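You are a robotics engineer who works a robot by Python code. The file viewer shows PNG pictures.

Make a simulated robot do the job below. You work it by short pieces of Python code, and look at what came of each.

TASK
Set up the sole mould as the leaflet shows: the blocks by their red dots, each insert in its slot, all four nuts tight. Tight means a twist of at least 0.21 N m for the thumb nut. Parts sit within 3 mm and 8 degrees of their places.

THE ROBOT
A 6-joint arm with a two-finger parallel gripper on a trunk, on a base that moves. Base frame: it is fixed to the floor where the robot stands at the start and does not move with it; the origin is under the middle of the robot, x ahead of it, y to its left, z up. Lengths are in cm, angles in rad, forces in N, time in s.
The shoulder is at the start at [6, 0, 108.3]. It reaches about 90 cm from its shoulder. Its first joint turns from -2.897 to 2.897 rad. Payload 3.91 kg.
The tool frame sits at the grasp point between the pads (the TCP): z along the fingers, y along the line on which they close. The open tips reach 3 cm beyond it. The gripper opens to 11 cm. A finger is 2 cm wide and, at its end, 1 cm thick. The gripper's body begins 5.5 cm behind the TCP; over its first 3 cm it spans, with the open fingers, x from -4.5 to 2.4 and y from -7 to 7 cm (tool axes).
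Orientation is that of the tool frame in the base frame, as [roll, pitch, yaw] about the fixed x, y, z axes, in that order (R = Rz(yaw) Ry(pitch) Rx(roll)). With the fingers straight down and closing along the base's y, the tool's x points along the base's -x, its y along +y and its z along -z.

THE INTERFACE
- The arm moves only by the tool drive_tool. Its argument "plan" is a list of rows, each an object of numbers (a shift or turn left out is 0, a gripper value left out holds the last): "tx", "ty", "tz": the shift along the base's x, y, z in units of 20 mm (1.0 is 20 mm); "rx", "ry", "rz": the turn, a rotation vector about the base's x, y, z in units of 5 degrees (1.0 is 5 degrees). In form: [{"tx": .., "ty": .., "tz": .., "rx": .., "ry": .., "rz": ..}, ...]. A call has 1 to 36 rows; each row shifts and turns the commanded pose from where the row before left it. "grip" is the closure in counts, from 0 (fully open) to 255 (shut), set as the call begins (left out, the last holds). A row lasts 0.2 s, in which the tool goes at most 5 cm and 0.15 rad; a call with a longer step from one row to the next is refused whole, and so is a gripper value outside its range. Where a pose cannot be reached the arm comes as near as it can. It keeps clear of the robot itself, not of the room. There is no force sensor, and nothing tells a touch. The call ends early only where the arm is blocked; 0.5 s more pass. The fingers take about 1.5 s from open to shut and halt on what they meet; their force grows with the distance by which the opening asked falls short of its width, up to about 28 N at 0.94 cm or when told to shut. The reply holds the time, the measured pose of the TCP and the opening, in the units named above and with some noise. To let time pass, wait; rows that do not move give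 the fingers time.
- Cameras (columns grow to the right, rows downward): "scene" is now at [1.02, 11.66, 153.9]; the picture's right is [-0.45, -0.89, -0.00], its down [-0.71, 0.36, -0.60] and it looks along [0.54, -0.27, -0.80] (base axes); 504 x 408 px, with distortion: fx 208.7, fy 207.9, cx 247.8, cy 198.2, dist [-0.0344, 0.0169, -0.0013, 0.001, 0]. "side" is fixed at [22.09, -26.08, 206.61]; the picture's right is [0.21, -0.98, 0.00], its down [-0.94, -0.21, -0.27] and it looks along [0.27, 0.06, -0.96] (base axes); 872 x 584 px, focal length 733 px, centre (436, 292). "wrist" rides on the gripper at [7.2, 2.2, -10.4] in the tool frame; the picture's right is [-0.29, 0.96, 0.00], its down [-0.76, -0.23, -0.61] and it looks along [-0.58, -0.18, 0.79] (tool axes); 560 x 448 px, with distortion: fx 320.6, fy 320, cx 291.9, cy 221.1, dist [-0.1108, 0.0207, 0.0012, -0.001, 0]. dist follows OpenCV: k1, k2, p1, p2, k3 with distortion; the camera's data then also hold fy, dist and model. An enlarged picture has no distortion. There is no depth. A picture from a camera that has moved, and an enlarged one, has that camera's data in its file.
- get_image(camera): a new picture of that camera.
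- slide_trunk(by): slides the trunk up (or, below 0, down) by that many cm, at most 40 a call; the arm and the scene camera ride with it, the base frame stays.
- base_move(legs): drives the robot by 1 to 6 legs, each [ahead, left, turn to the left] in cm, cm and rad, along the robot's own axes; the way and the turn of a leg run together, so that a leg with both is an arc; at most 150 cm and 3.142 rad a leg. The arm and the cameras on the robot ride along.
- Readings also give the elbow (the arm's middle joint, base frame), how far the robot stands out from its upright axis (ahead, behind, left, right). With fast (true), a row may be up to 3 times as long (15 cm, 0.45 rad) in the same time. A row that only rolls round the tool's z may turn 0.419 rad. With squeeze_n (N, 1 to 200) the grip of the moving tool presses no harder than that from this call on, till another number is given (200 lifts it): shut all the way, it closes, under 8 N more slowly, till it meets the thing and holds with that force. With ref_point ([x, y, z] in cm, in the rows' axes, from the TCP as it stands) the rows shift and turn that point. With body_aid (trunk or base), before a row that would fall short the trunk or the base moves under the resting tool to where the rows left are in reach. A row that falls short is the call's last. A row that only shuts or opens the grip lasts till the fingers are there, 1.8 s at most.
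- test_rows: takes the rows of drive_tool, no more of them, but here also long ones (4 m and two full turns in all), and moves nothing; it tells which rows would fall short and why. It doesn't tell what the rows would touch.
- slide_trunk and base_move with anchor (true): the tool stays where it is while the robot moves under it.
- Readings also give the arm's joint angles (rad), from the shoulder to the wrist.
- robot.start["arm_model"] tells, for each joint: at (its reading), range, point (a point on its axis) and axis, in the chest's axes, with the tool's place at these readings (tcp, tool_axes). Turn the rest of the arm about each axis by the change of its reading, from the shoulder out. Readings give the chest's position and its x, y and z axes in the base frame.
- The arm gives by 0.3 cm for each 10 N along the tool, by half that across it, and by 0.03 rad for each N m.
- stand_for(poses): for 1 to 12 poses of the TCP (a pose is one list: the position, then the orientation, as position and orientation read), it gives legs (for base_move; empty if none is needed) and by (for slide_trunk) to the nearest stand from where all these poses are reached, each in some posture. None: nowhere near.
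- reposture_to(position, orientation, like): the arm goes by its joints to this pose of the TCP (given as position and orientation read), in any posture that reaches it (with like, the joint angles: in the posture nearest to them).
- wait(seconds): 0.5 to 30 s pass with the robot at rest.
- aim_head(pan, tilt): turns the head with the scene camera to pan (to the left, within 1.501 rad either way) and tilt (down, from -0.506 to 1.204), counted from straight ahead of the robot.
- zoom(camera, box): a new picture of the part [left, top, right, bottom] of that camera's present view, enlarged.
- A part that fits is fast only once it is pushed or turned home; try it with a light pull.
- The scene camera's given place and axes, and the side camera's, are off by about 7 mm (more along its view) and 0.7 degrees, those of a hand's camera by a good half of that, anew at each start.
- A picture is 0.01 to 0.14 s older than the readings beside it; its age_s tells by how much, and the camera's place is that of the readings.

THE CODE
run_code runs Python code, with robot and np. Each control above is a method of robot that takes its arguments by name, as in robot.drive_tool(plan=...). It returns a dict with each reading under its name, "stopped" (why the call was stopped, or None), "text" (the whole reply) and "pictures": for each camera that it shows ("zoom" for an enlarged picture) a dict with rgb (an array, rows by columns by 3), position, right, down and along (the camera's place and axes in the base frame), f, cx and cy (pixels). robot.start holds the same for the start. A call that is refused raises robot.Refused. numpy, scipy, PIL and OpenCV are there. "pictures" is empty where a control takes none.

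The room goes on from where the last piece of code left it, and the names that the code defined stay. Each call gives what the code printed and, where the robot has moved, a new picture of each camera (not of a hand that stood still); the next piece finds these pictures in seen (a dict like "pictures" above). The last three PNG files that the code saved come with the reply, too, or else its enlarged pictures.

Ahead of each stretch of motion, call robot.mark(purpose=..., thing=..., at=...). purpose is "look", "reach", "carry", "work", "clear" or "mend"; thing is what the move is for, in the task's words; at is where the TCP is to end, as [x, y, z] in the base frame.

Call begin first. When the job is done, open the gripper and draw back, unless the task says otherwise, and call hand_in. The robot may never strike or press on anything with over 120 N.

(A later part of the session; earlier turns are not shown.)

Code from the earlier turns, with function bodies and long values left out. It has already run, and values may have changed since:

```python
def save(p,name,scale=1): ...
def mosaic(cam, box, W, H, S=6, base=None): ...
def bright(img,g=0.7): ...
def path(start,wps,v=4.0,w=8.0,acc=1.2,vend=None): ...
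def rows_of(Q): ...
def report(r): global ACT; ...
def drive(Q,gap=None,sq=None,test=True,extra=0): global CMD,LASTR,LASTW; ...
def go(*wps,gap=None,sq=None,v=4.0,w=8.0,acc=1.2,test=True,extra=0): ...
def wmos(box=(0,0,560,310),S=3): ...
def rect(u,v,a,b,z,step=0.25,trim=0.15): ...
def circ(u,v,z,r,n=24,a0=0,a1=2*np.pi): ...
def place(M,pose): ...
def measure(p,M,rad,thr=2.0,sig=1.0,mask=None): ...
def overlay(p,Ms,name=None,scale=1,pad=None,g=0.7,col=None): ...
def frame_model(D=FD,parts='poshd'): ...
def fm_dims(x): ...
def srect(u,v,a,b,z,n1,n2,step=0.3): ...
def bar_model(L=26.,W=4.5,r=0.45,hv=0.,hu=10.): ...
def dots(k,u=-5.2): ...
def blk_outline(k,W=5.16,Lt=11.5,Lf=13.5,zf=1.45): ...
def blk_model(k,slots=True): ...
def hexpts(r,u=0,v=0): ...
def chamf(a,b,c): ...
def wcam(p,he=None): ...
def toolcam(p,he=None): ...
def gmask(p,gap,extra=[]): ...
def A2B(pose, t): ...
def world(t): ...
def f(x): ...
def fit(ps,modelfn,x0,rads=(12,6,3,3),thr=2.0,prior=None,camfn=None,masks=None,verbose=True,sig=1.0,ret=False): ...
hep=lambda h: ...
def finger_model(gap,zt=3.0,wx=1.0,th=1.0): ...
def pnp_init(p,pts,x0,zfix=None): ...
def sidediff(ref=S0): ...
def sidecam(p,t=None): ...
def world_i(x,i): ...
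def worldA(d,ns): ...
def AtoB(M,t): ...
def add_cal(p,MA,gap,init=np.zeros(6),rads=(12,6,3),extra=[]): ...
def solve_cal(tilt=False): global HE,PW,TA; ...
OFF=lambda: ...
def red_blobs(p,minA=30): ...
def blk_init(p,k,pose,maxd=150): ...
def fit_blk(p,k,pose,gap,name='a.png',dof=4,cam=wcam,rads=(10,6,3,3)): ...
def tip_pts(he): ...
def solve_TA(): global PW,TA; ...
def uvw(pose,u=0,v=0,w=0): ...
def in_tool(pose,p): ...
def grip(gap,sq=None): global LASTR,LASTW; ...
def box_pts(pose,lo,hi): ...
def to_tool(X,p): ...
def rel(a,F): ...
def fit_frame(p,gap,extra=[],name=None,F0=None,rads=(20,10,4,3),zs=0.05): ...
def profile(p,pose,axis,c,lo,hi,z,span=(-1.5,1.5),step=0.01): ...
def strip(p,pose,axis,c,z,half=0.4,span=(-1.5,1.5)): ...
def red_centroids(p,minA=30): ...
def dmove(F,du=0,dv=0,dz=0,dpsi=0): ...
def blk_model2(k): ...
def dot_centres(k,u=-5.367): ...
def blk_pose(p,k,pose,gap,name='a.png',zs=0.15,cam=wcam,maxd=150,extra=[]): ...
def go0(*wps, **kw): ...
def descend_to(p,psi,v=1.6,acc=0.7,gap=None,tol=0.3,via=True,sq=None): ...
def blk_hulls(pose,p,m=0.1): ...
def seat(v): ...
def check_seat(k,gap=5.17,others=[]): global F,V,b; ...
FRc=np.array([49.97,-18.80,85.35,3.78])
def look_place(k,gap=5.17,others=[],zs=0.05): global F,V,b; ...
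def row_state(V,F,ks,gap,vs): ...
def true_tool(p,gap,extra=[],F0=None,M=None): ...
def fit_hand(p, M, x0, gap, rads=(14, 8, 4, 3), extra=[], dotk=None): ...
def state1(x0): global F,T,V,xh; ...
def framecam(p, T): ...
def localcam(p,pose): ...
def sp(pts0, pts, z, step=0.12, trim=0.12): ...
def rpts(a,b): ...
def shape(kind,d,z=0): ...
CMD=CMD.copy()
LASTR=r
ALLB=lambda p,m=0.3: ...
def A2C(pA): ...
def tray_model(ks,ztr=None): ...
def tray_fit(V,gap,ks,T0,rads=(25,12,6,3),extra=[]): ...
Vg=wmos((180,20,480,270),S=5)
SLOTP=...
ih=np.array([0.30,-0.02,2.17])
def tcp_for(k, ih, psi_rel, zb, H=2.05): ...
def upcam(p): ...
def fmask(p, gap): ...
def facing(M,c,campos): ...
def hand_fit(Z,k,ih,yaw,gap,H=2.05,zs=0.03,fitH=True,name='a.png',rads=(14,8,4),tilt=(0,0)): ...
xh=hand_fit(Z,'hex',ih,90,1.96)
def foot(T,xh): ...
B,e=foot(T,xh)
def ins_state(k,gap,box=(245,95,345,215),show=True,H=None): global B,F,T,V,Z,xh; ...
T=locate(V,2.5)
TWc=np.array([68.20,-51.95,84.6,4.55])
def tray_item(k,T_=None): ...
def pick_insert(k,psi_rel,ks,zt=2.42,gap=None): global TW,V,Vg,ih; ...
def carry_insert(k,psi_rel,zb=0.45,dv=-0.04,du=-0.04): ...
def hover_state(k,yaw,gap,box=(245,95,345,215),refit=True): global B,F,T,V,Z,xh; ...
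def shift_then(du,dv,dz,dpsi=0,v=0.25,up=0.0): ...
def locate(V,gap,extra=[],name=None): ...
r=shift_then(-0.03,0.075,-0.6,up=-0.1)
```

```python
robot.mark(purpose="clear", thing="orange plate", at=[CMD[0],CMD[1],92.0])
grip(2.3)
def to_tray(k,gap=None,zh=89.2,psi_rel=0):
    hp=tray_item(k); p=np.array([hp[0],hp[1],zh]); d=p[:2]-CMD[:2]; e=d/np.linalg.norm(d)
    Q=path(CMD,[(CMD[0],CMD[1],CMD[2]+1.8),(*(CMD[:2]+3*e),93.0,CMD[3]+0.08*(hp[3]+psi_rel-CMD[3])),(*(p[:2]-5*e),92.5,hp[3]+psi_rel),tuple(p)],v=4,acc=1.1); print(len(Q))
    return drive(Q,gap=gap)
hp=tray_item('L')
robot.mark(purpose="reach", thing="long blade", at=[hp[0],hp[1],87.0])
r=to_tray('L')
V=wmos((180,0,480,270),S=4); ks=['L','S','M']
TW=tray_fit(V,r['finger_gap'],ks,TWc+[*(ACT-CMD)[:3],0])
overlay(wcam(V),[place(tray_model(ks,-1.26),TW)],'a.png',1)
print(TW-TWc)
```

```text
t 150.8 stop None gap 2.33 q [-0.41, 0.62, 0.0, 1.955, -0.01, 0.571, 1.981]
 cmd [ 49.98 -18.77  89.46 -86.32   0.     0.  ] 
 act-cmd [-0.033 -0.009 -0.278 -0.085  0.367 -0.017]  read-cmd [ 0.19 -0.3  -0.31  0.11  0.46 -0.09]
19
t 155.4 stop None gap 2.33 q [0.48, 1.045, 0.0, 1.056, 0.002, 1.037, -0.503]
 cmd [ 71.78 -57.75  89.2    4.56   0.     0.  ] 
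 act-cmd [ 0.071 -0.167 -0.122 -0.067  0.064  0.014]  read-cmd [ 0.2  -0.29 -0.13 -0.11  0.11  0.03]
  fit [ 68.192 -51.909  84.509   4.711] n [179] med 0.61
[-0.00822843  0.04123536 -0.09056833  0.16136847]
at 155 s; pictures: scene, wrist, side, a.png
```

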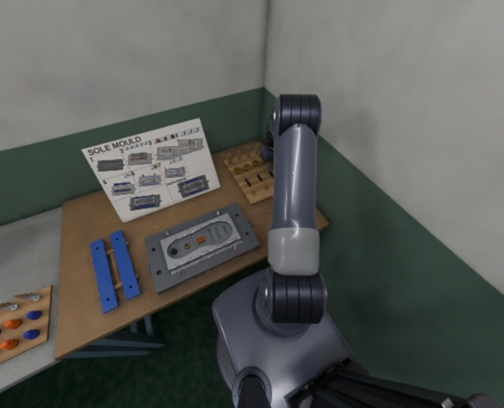

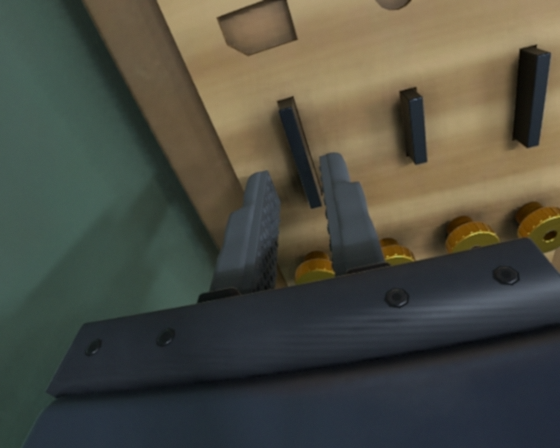

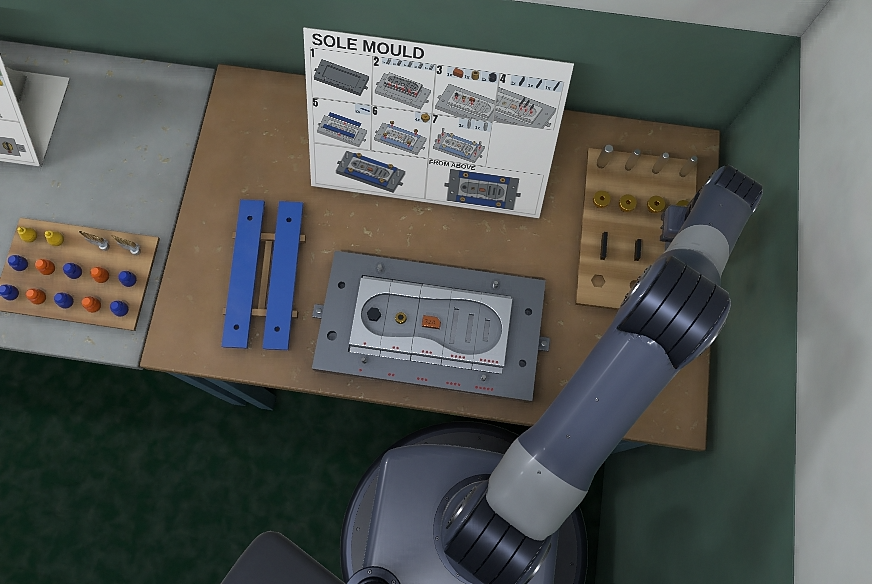

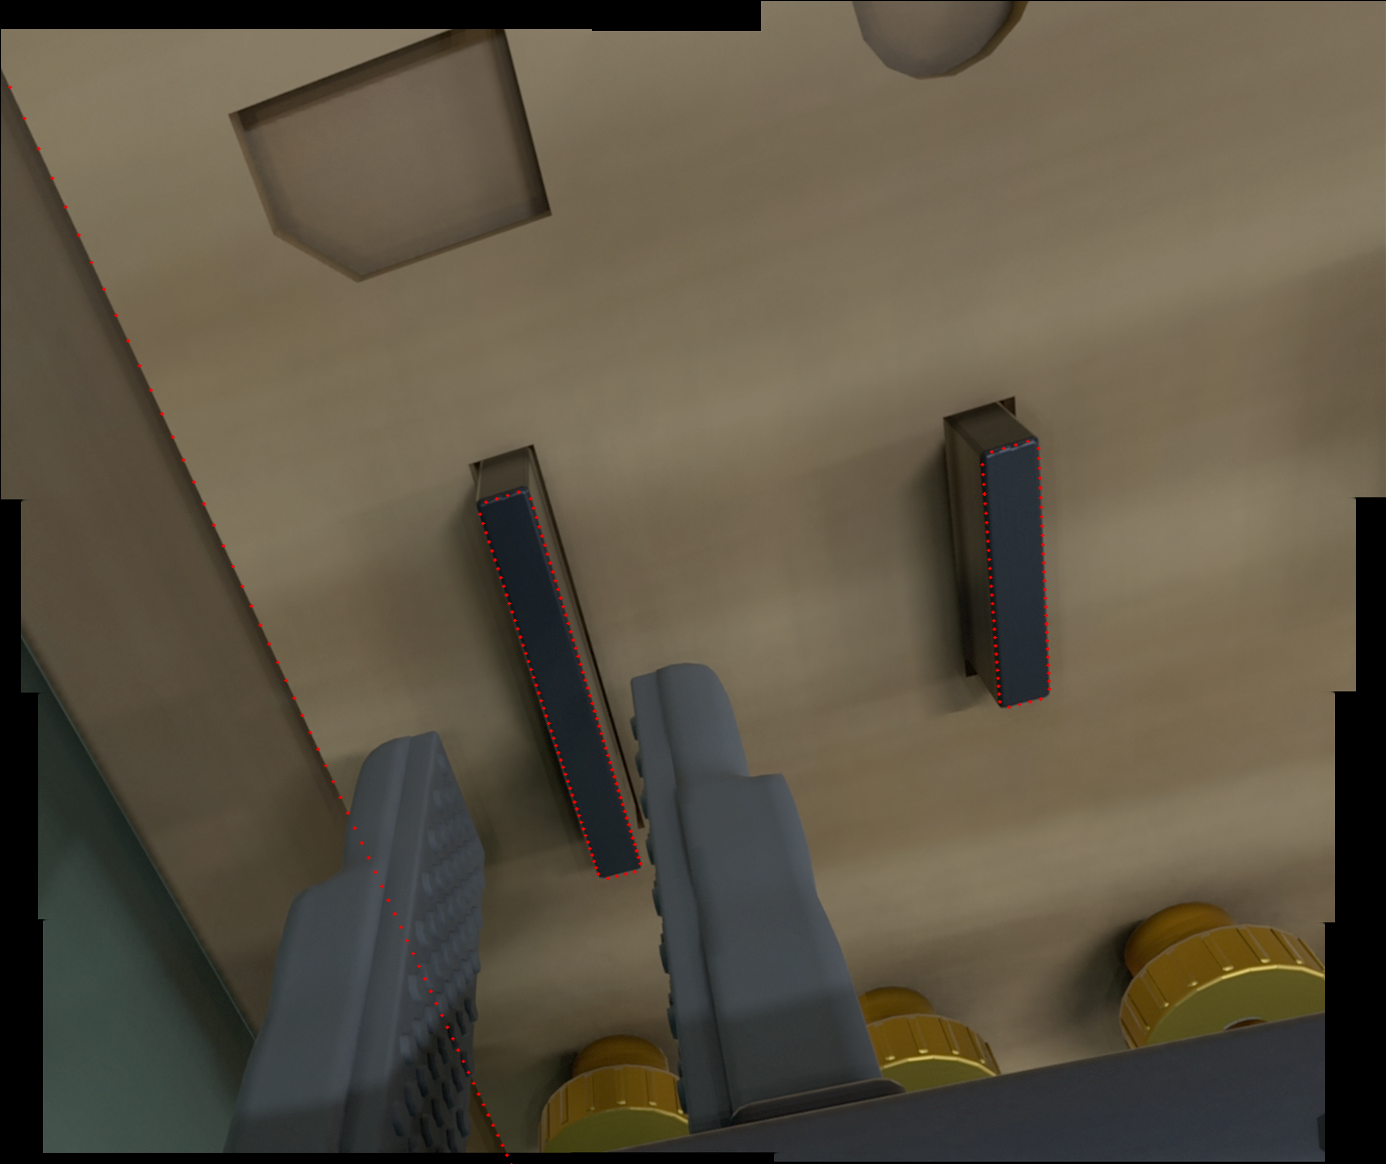

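```python
S1=mosaic('side',[300,235,560,415],872,584,5); save(S1,'c.png')
NUTV=[wcam(wmos((280,190,560,300),S=6))]
robot.mark(purpose="reach", thing="long blade", at=[hp[0],hp[1],87.0])
r=pick_insert('L',0,['L','S','M'],gap=1.6)
print(ih)
overlay(wcam(Vg),[place(tray_model(ks,-1.26),TW)],'a.png',1)
```

```text
t 156.7 stop None gap 1.6 q [0.476, 1.08, 0.0, 1.065, 0.0, 0.995, -0.499]
 cmd [ 71.72 -57.53  87.05   4.79   0.     0.  ] 
 act-cmd [ 0.211 -0.087 -0.248 -0.3    0.098 -0.053]  read-cmd [ 0.16 -0.18 -0.27 -0.34  0.11  0.03]
  fit [ 68.391 -51.936  84.375   4.708] n [143] med 0.55
before grip (array([-0.046, -0.109,  2.429]), np.float64(0.23))
t 157.5 stop None gap 0.59 q [0.476, 1.08, 0.0, 1.063, -0.002, 0.997, -0.497]
 cmd [ 71.72 -57.53  87.05   4.79   0.     0.  ] 
 act-cmd [ 0.208 -0.092 -0.226 -0.285  0.021 -0.085]  read-cmd [ 0.16 -0.18 -0.25 -0.23 -0.   -0.03]
  fit [ 68.356 -51.955  84.417   4.706] n [90] med 0.21
after grip (array([-0.016, -0.12 ,  2.409]), np.float64(0.212))
[-0.031 -0.01   2.419]
at 158 s; pictures: scene, wrist, side, c.png, a.png
```

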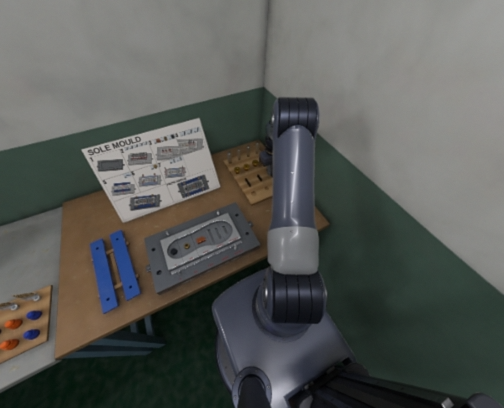

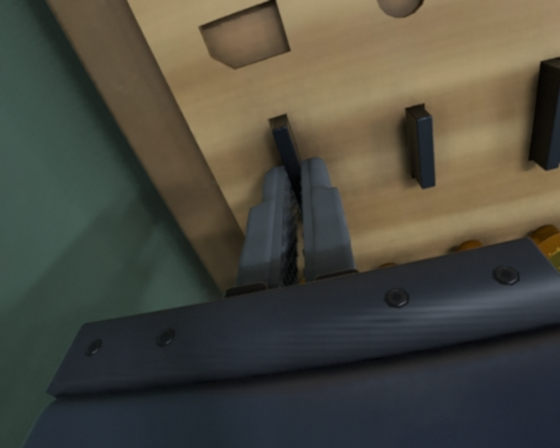

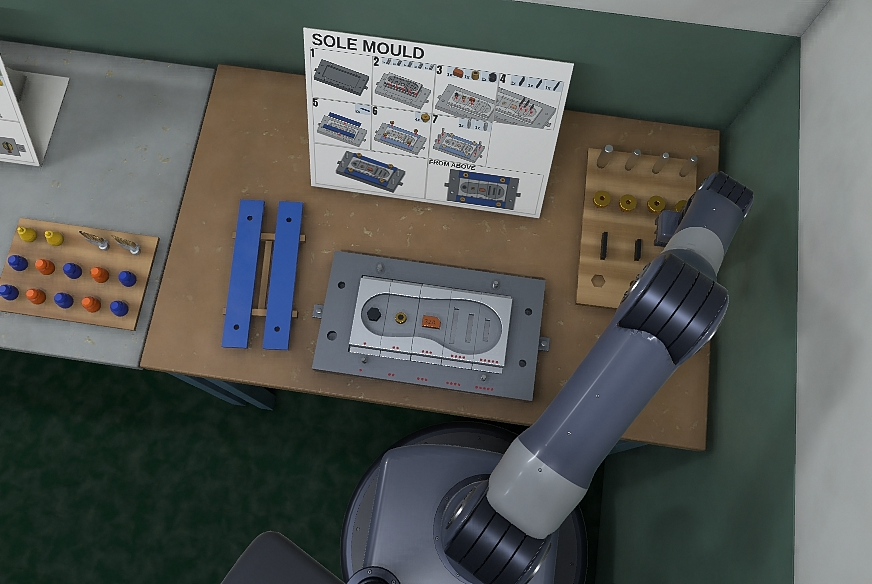

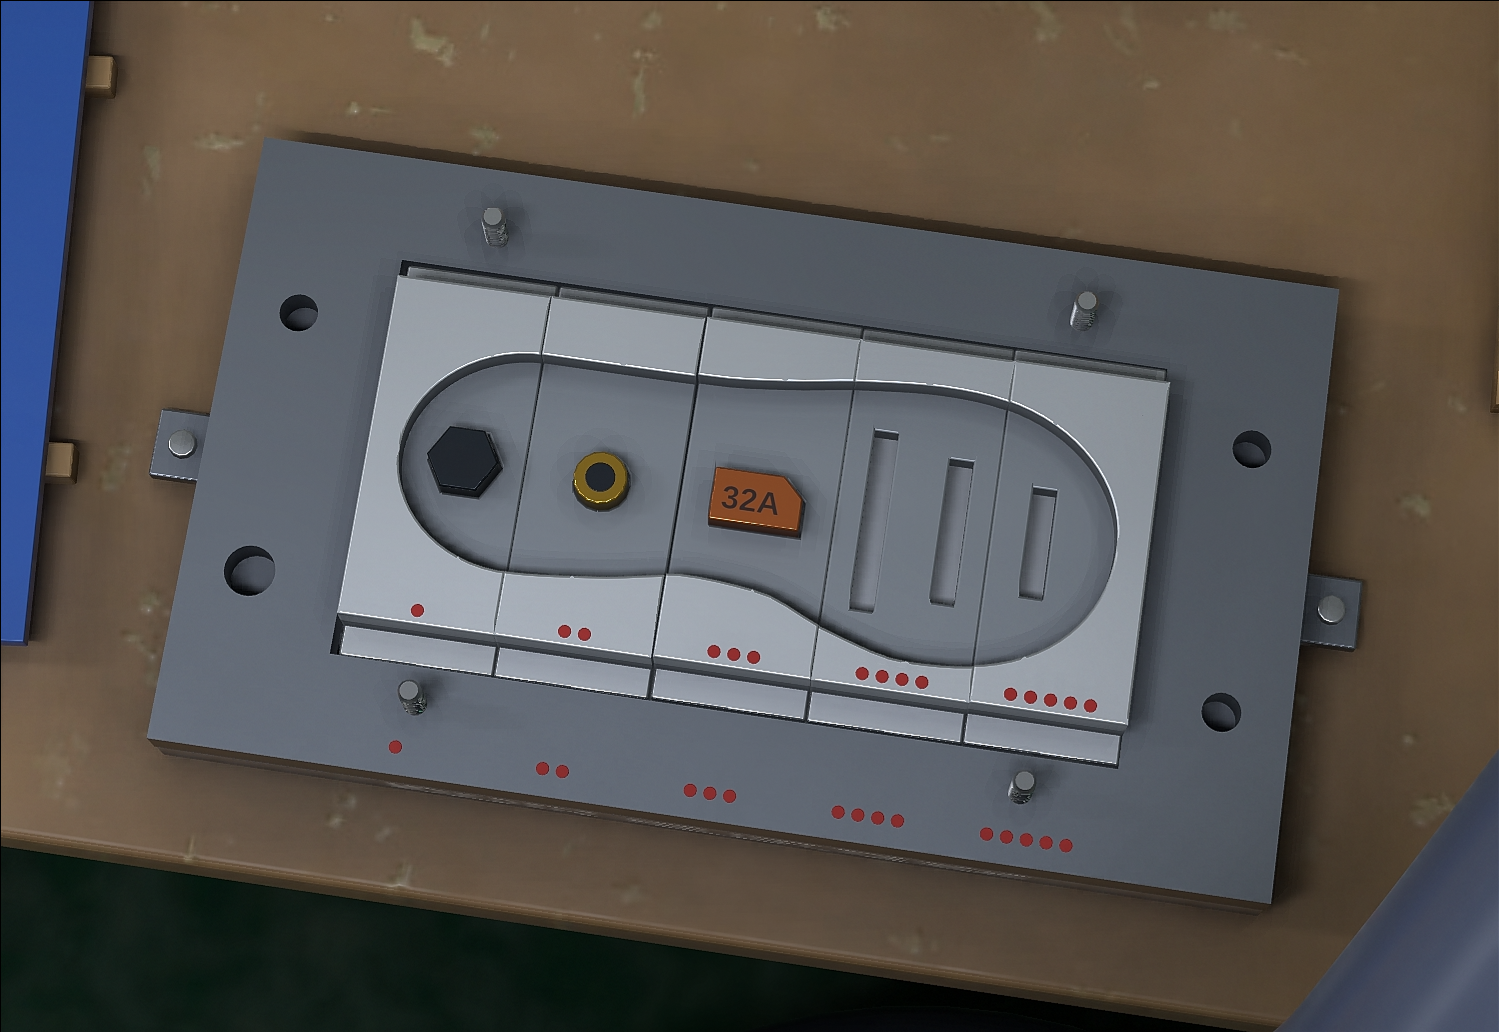

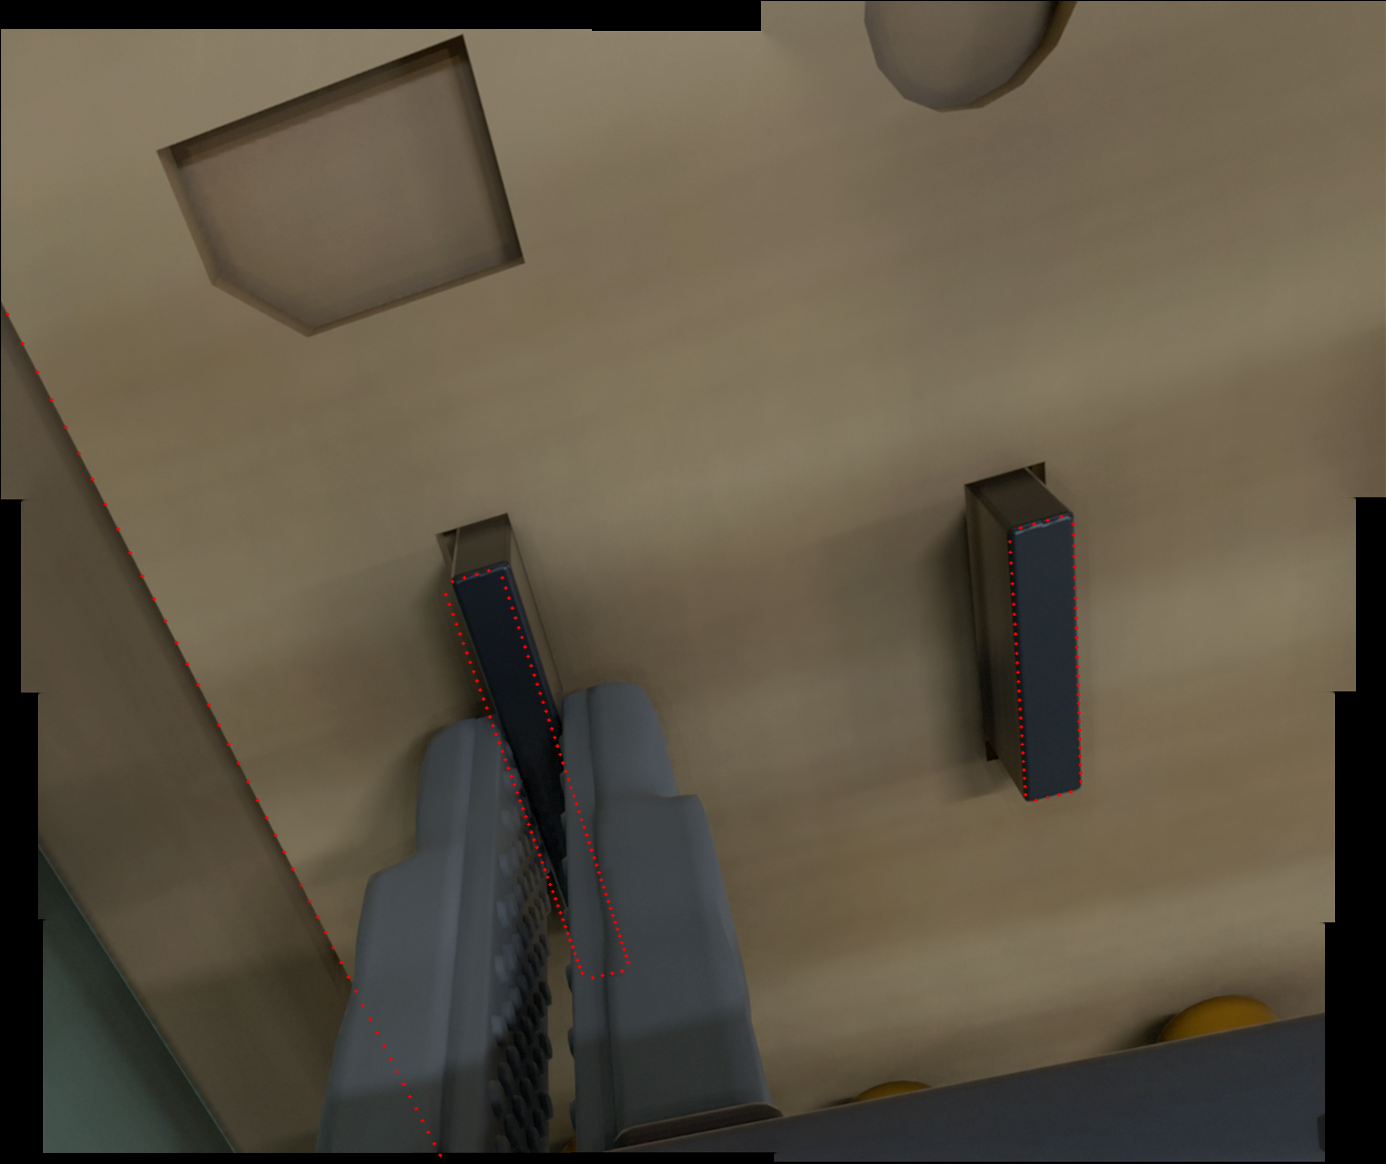

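```python
p_=uvw(FRc,*SLOTP['L'],4.1)
robot.mark(purpose="carry", thing="long blade", at=p_.round(2).tolist())
r=carry_insert('L',0)
hover_state('L',0,r['finger_gap'],box=(245,85,345,215))
```

```text
17
t 161.6 stop None gap 0.59 q [-0.298, 0.546, 0.0, 1.998, -0.003, 0.593, 0.293]
 cmd [ 50.14 -22.85  91.1    3.68   0.     0.  ] 
 act-cmd [-0.03   0.004 -0.111  0.033  0.104 -0.137]  read-cmd [ 0.07 -0.14 -0.14  0.02  0.23 -0.09]
  fit [ 0.041 -0.024 -2.416 -0.01   1.883 -0.005  0.057] n [51] med 0.34
  tool [-0.158 -3.956  5.716  0.025  0.293 -0.405] inliers 169
true-cmd [-0.057  0.094 -0.033  0.125  0.293 -0.405]
foot [-0.095 -4.008  1.418] [ 0.01 -0.3  -0.35] slot-foot [ 0.065 -0.012]
at 162 s; pictures: scene, wrist, side, a.png, b.png
```

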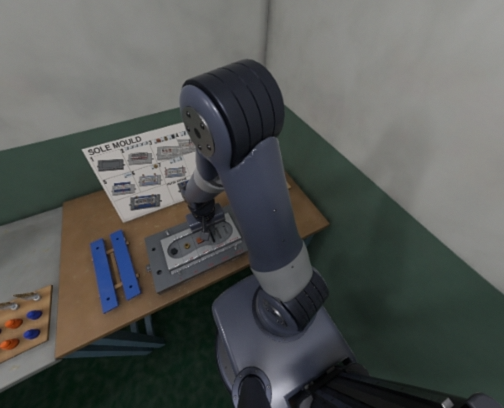

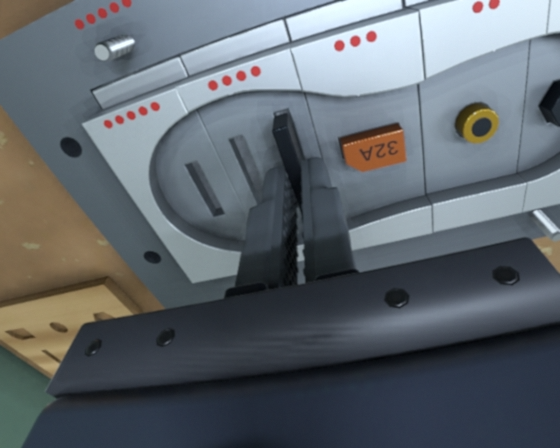

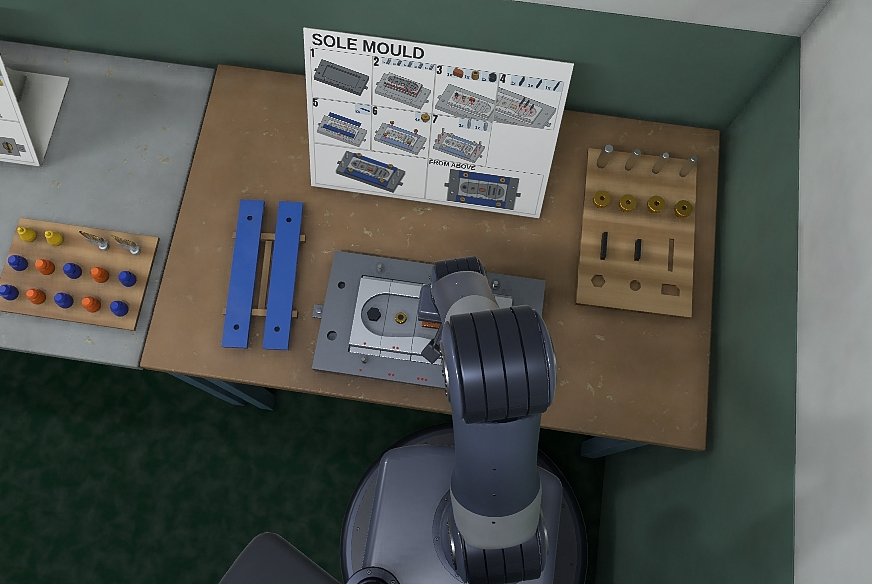

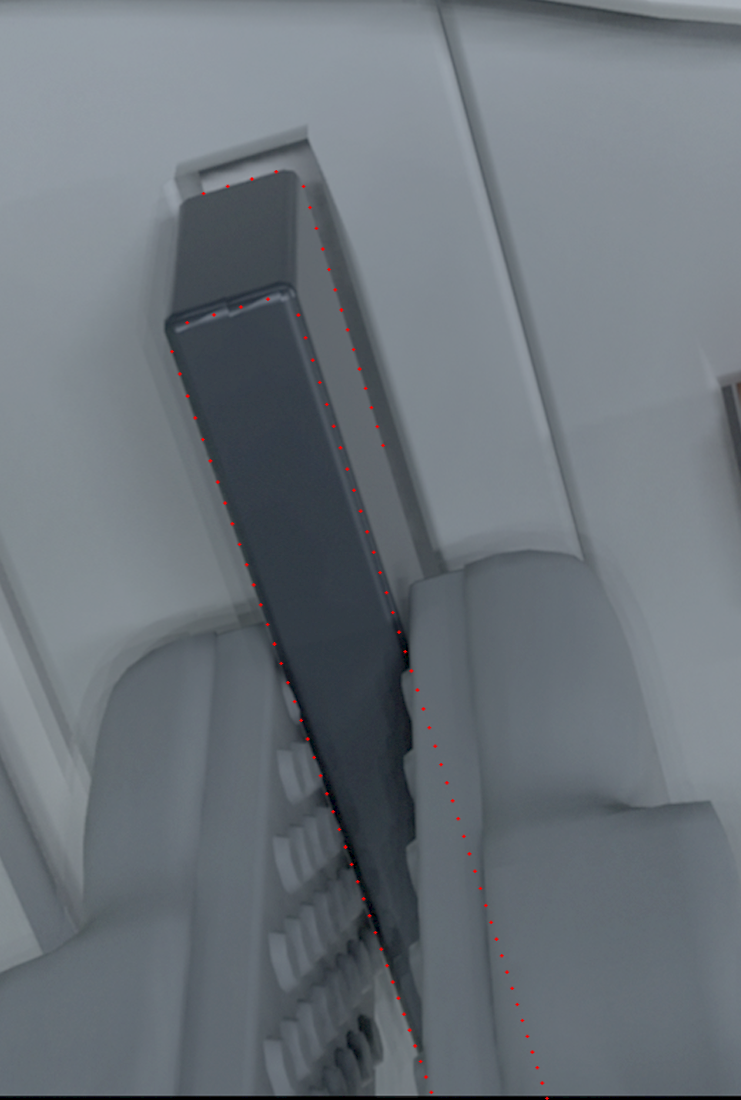

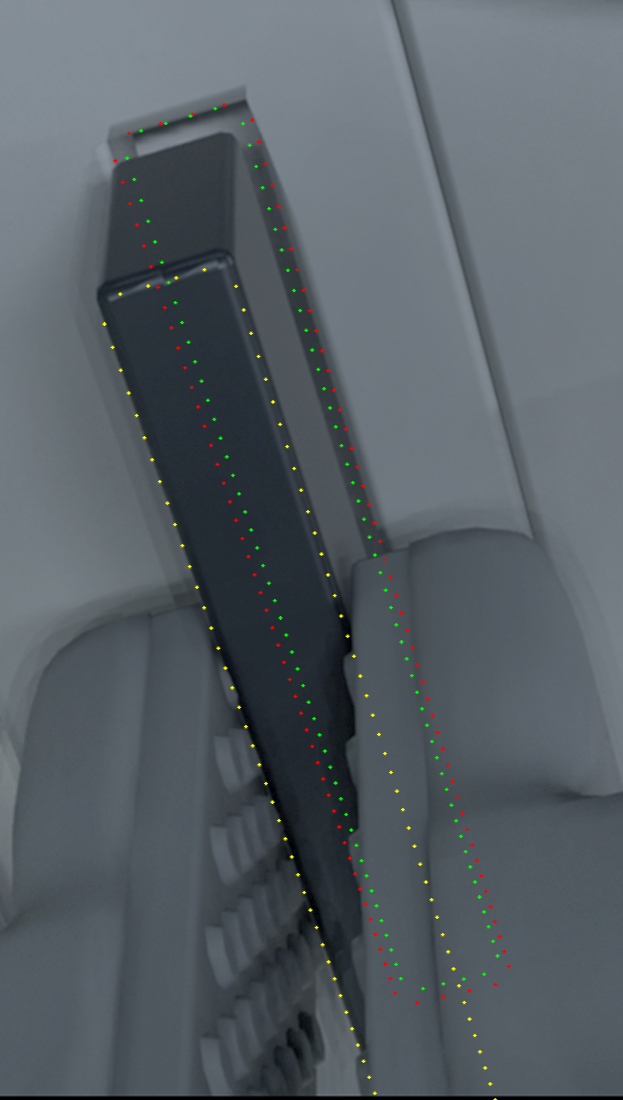

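```python
def dip_seat(k,gap,box=(245,85,345,215),bias=(0,0)):
    global xh
    d=SLOTP[k]-B[:2]+np.array(bias); z0=B[2]; x0=xh.copy(); o0=T[2]-rel(CMD,FRc)[2]
    shift_then(d[0],d[1],-(z0-0.68),0,v=0.3)
    hover_state(k,0,gap,box=box)
    print('in-hand change',(xh-x0).round(3),'z lag',round(T[2]-rel(CMD,FRc)[2]-o0,3))
    if abs(xh[2]-x0[2])>0.06 or abs(xh[0]-x0[0])>0.08 or T[2]-rel(CMD,FRc)[2]-o0>0.15: raise RuntimeError('caught?')
    d=0.6*(SLOTP[k]-B[:2]); dz=-(B[2]+0.1)
    go(dmove(FRc,d[0],d[1],-0.15),dmove(FRc,d[0],d[1],dz),v=0.3,acc=0.2)
    hover_state(k,0,gap,box=box,refit=False)
dip_seat('L',0.59)
```

```text
t 163.1 stop None gap 0.59 q [-0.291, 0.569, 0.0, 1.997, 0.002, 0.576, 0.283]
 cmd [ 50.2  -22.86  90.36   3.68   0.     0.  ] 
 act-cmd [ 0.07  -0.104 -0.07  -0.042 -0.065  0.009]  read-cmd [ 0.21 -0.16 -0.29 -0.04 -0.11 -0.03]
  fit [ 0.028 -0.024 -2.418 -0.029  1.958  0.08  -0.032] n [53] med 0.29
  tool [-0.082 -4.097  5.003 -0.016  0.236 -0.36 ] inliers 162
true-cmd [-0.045 -0.035 -0.009  0.084  0.236 -0.36 ]
foot [-0.038 -4.15   0.627] [-0.05 -0.16 -0.39] slot-foot [0.008 0.13 ]
in-hand change [-0.013  0.    -0.001 -0.019  0.075  0.085 -0.088] z lag 0.024
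t 164.3 stop None gap 0.58 q [-0.295, 0.592, 0.0, 2.0, -0.002, 0.548, 0.288]
 cmd [ 50.2  -22.78  89.63   3.68   0.     0.  ] 
 act-cmd [ 0.087 -0.216 -0.165  0.099  0.053 -0.068]  read-cmd [ 0.1  -0.24 -0.15  0.14  0.06 -0.09]
  tool [-0.019 -4.051  4.209  0.041  0.274 -0.329] inliers 156
true-cmd [ 0.013 -0.067 -0.075  0.141  0.274 -0.329]
foot [ 0.028 -4.101 -0.167] [ 0.01 -0.19 -0.36] slot-foot [-0.058  0.081]
at 164 s; pictures: scene, wrist, side, a.png, b.png
```

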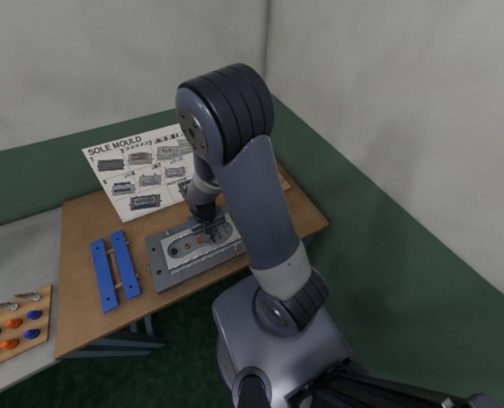

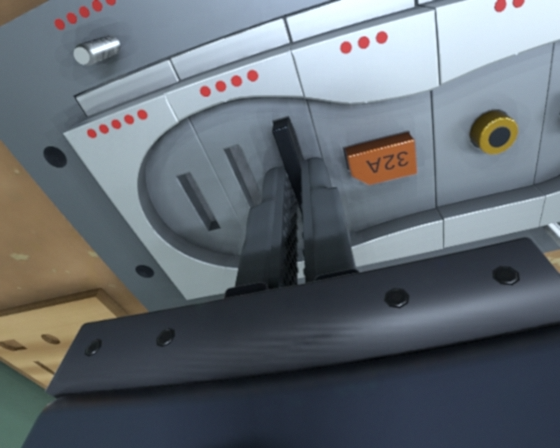

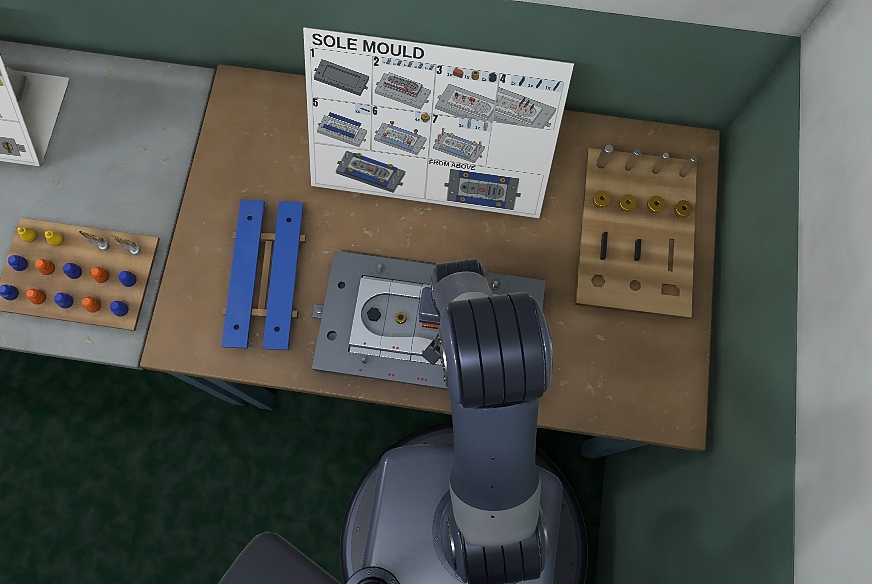

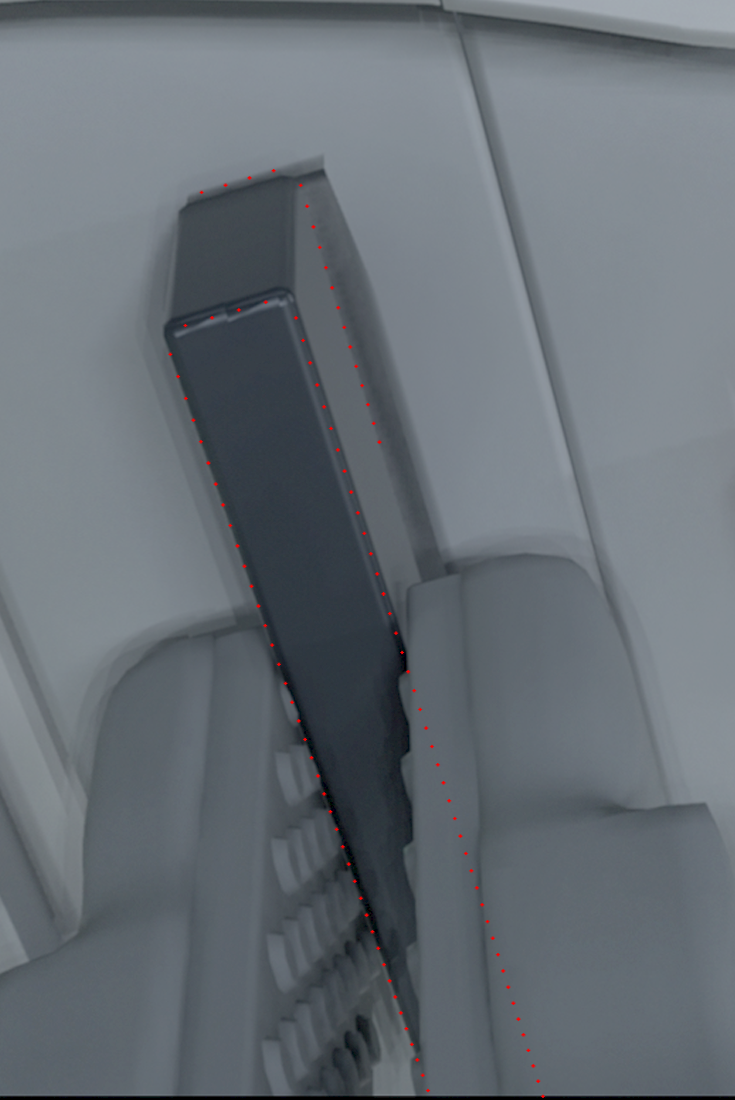

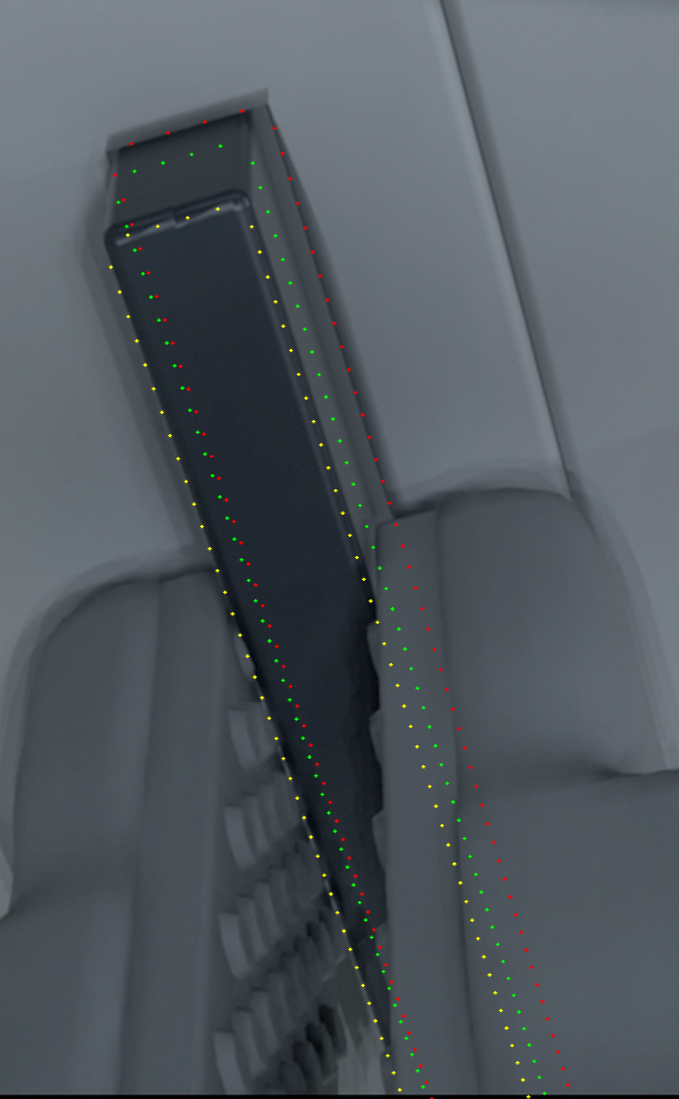

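```python
robot.mark(purpose="clear", thing="long blade", at=[CMD[0],CMD[1],92.0])
grip(1.6)
Zr=mosaic('wrist',[245,85,345,215],560,448,6); save(bright(Zr['rgb'],0.6),'b.png')
hp=tray_item('M')
robot.mark(purpose="reach", thing="middle blade", at=[hp[0],hp[1],87.0])
r=to_tray('M')
V=wmos((120,0,420,270),S=4); ks=['S','M']
TW=tray_fit(V,r['finger_gap'],ks,TWc+[*(ACT-CMD)[:3],0])
overlay(wcam(V),[place(tray_model(ks,-1.26),TW)],'a.png',1)
print(TW-TWc)
NUTV.append(wcam(wmos((60,190,420,330),S=6)))
```

```text
t 164.8 stop None gap 1.61 q [-0.295, 0.593, 0.0, 1.998, -0.003, 0.546, 0.288]
 cmd [ 50.2  -22.78  89.63   3.68   0.     0.  ] 
 act-cmd [ 0.089 -0.255 -0.22   0.085  0.005 -0.103]  read-cmd [ 0.09 -0.28 -0.2   0.14  0.06 -0.09]
14
t 168.4 stop None gap 1.61 q [0.278, 0.935, 0.0, 1.286, 0.002, 0.913, -0.297]
 cmd [ 70.82 -45.75  89.2    4.54   0.     0.  ] 
 act-cmd [-0.1   -0.07  -0.202 -0.179  0.356 -0.084]  read-cmd [ 0.08 -0.12 -0.23 -0.27  0.46 -0.03]
  fit [ 68.149 -52.015  84.384   4.844] n [165] med 0.26
[-0.05064709 -0.06499198 -0.21633033  0.29384766]
at 168 s; pictures: scene, wrist, side, b.png, a.png
```

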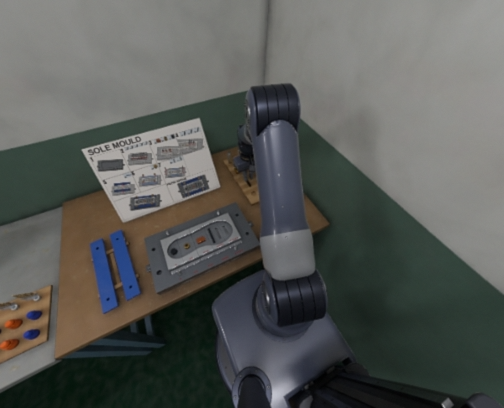

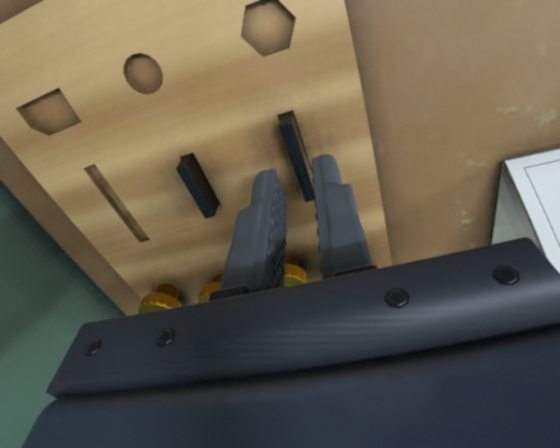

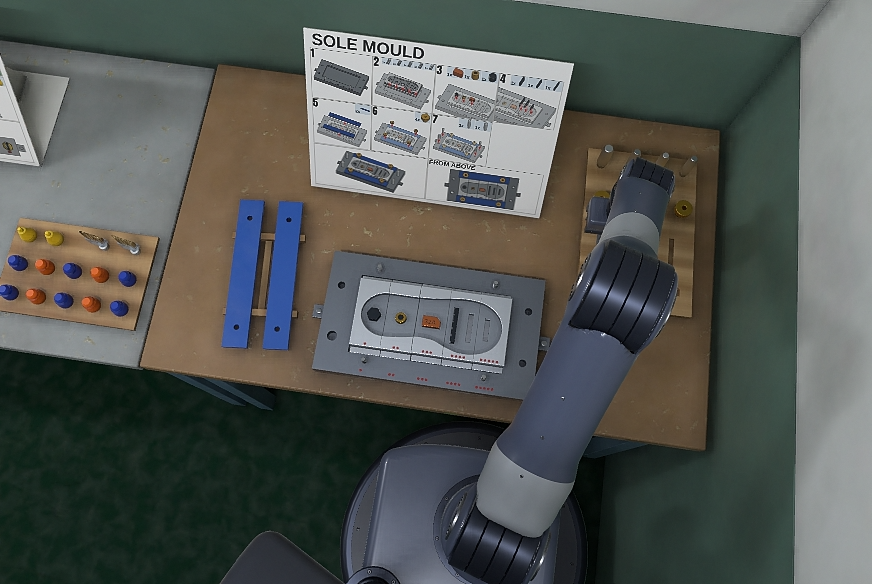

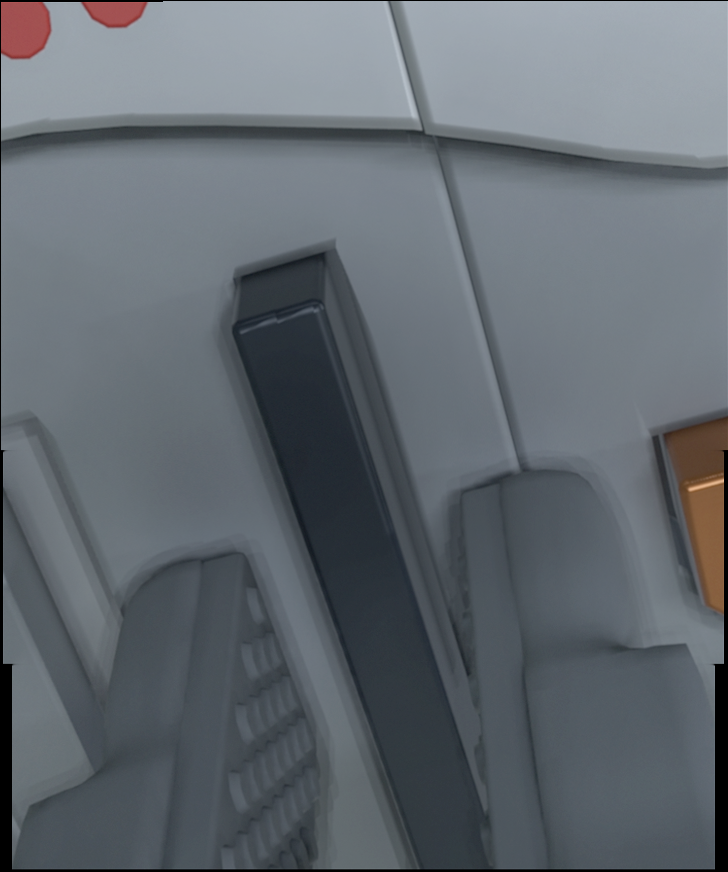

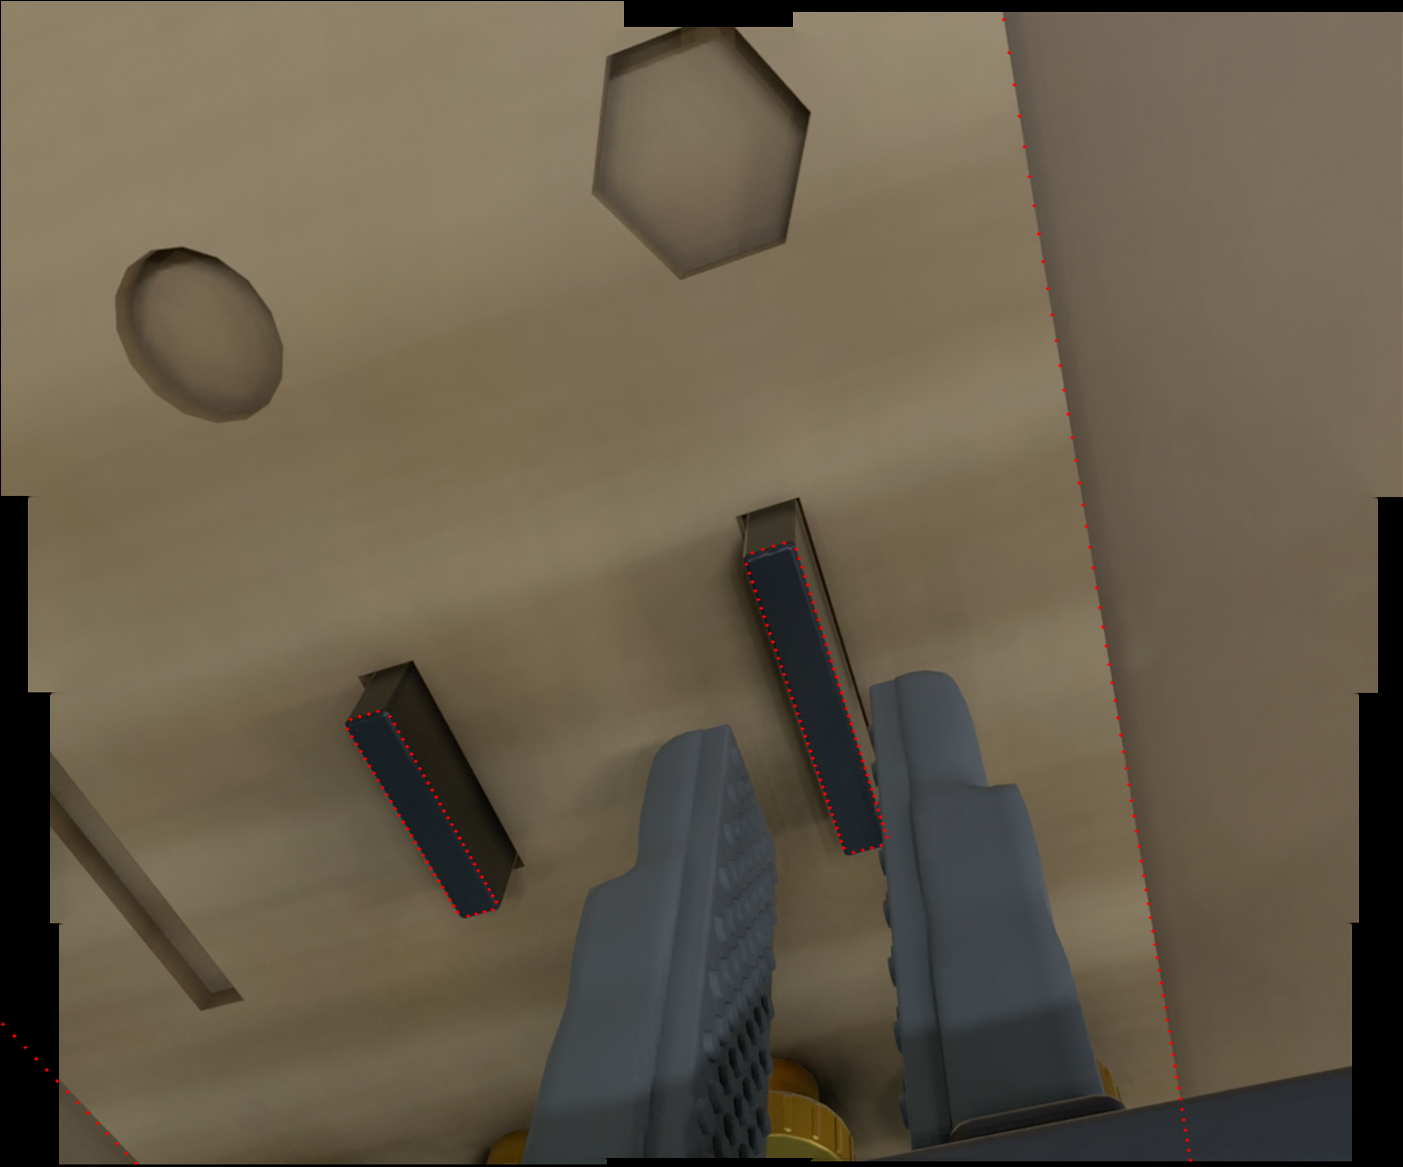

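```python
def pick_blade(k,ks,zt=2.42,box=(120,0,420,270)):
    global TW,V,Vg,ih
    hp=tray_item(k,TW)
    descend_to(uvw(hp,0,0,zt),hp[3],v=0.9,acc=0.45)
    V=wmos(box,S=4); TW=tray_fit(V,LASTR['finger_gap'],ks,TW)
    hp=tray_item(k,TW); a=in_tool([*hp[:3],hp[3]],V); print('before grip',a)
    assert abs(a[0][1])<0.2 and abs(a[0][0])<0.3 and abs(a[0][2]-zt)<0.25
    r=grip(0)
    ih=np.array([a[0][0],-0.01,a[0][2]]); return r
r=pick_blade('M',ks); print(ih)
assert 0.5<r['finger_gap']<0.7
p_=uvw(FRc,*SLOTP['M'],4.1)
robot.mark(purpose="carry", thing="middle blade", at=p_.round(2).tolist())
r=carry_insert('M',0,du=0.0,dv=0.0)
hover_state('M',0,r['finger_gap'],box=(245,85,345,215))
```

```text
t 169.8 stop None gap 1.61 q [0.276, 0.981, 0.0, 1.281, 0.002, 0.874, -0.304]
 cmd [ 70.84 -45.73  87.01   5.02   0.     0.  ] 
 act-cmd [-0.027 -0.01  -0.234 -0.199  0.286 -0.137]  read-cmd [ 0.21  0.   -0.35 -0.17  0.34 -0.09]
  fit [ 68.107 -52.001  84.359   4.78 ] n [157] med 0.21
before grip (array([ 0.125, -0.034,  2.412]), np.float64(-0.043))
t 170.6 stop None gap 0.59 q [0.278, 0.983, 0.0, 1.276, 0.0, 0.878, -0.304]
 cmd [ 70.84 -45.73  87.01   5.02   0.     0.  ] 
 act-cmd [ 0.119 -0.059 -0.086 -0.215  0.217 -0.062]  read-cmd [ 0.1  -0.2  -0.36 -0.17  0.34 -0.09]
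[ 0.125 -0.01   2.412]
14
t 174.3 stop None gap 0.59 q [-0.222, 0.539, 0.0, 2.018, -0.005, 0.579, 0.216]
 cmd [ 50.5  -25.38  91.09   3.68   0.     0.  ] 
 act-cmd [-0.089 -0.046 -0.38   0.162  0.134 -0.125]  read-cmd [ 0.06 -0.07 -0.23  0.14  0.34 -0.15]
  fit [-0.063 -0.005 -2.41  -0.143  1.986 -0.07   0.158] n [42] med 0.9
  tool [-0.001 -6.539  5.642  0.067  0.443 -0.415] inliers 142
true-cmd [-0.101  0.061 -0.1    0.167  0.443 -0.415]
foot [-0.027 -6.571  1.246] [-0.08 -0.51 -0.26] slot-foot [ 0.002 -0.039]
at 174 s; pictures: scene, wrist, side, a.png, b.png
```

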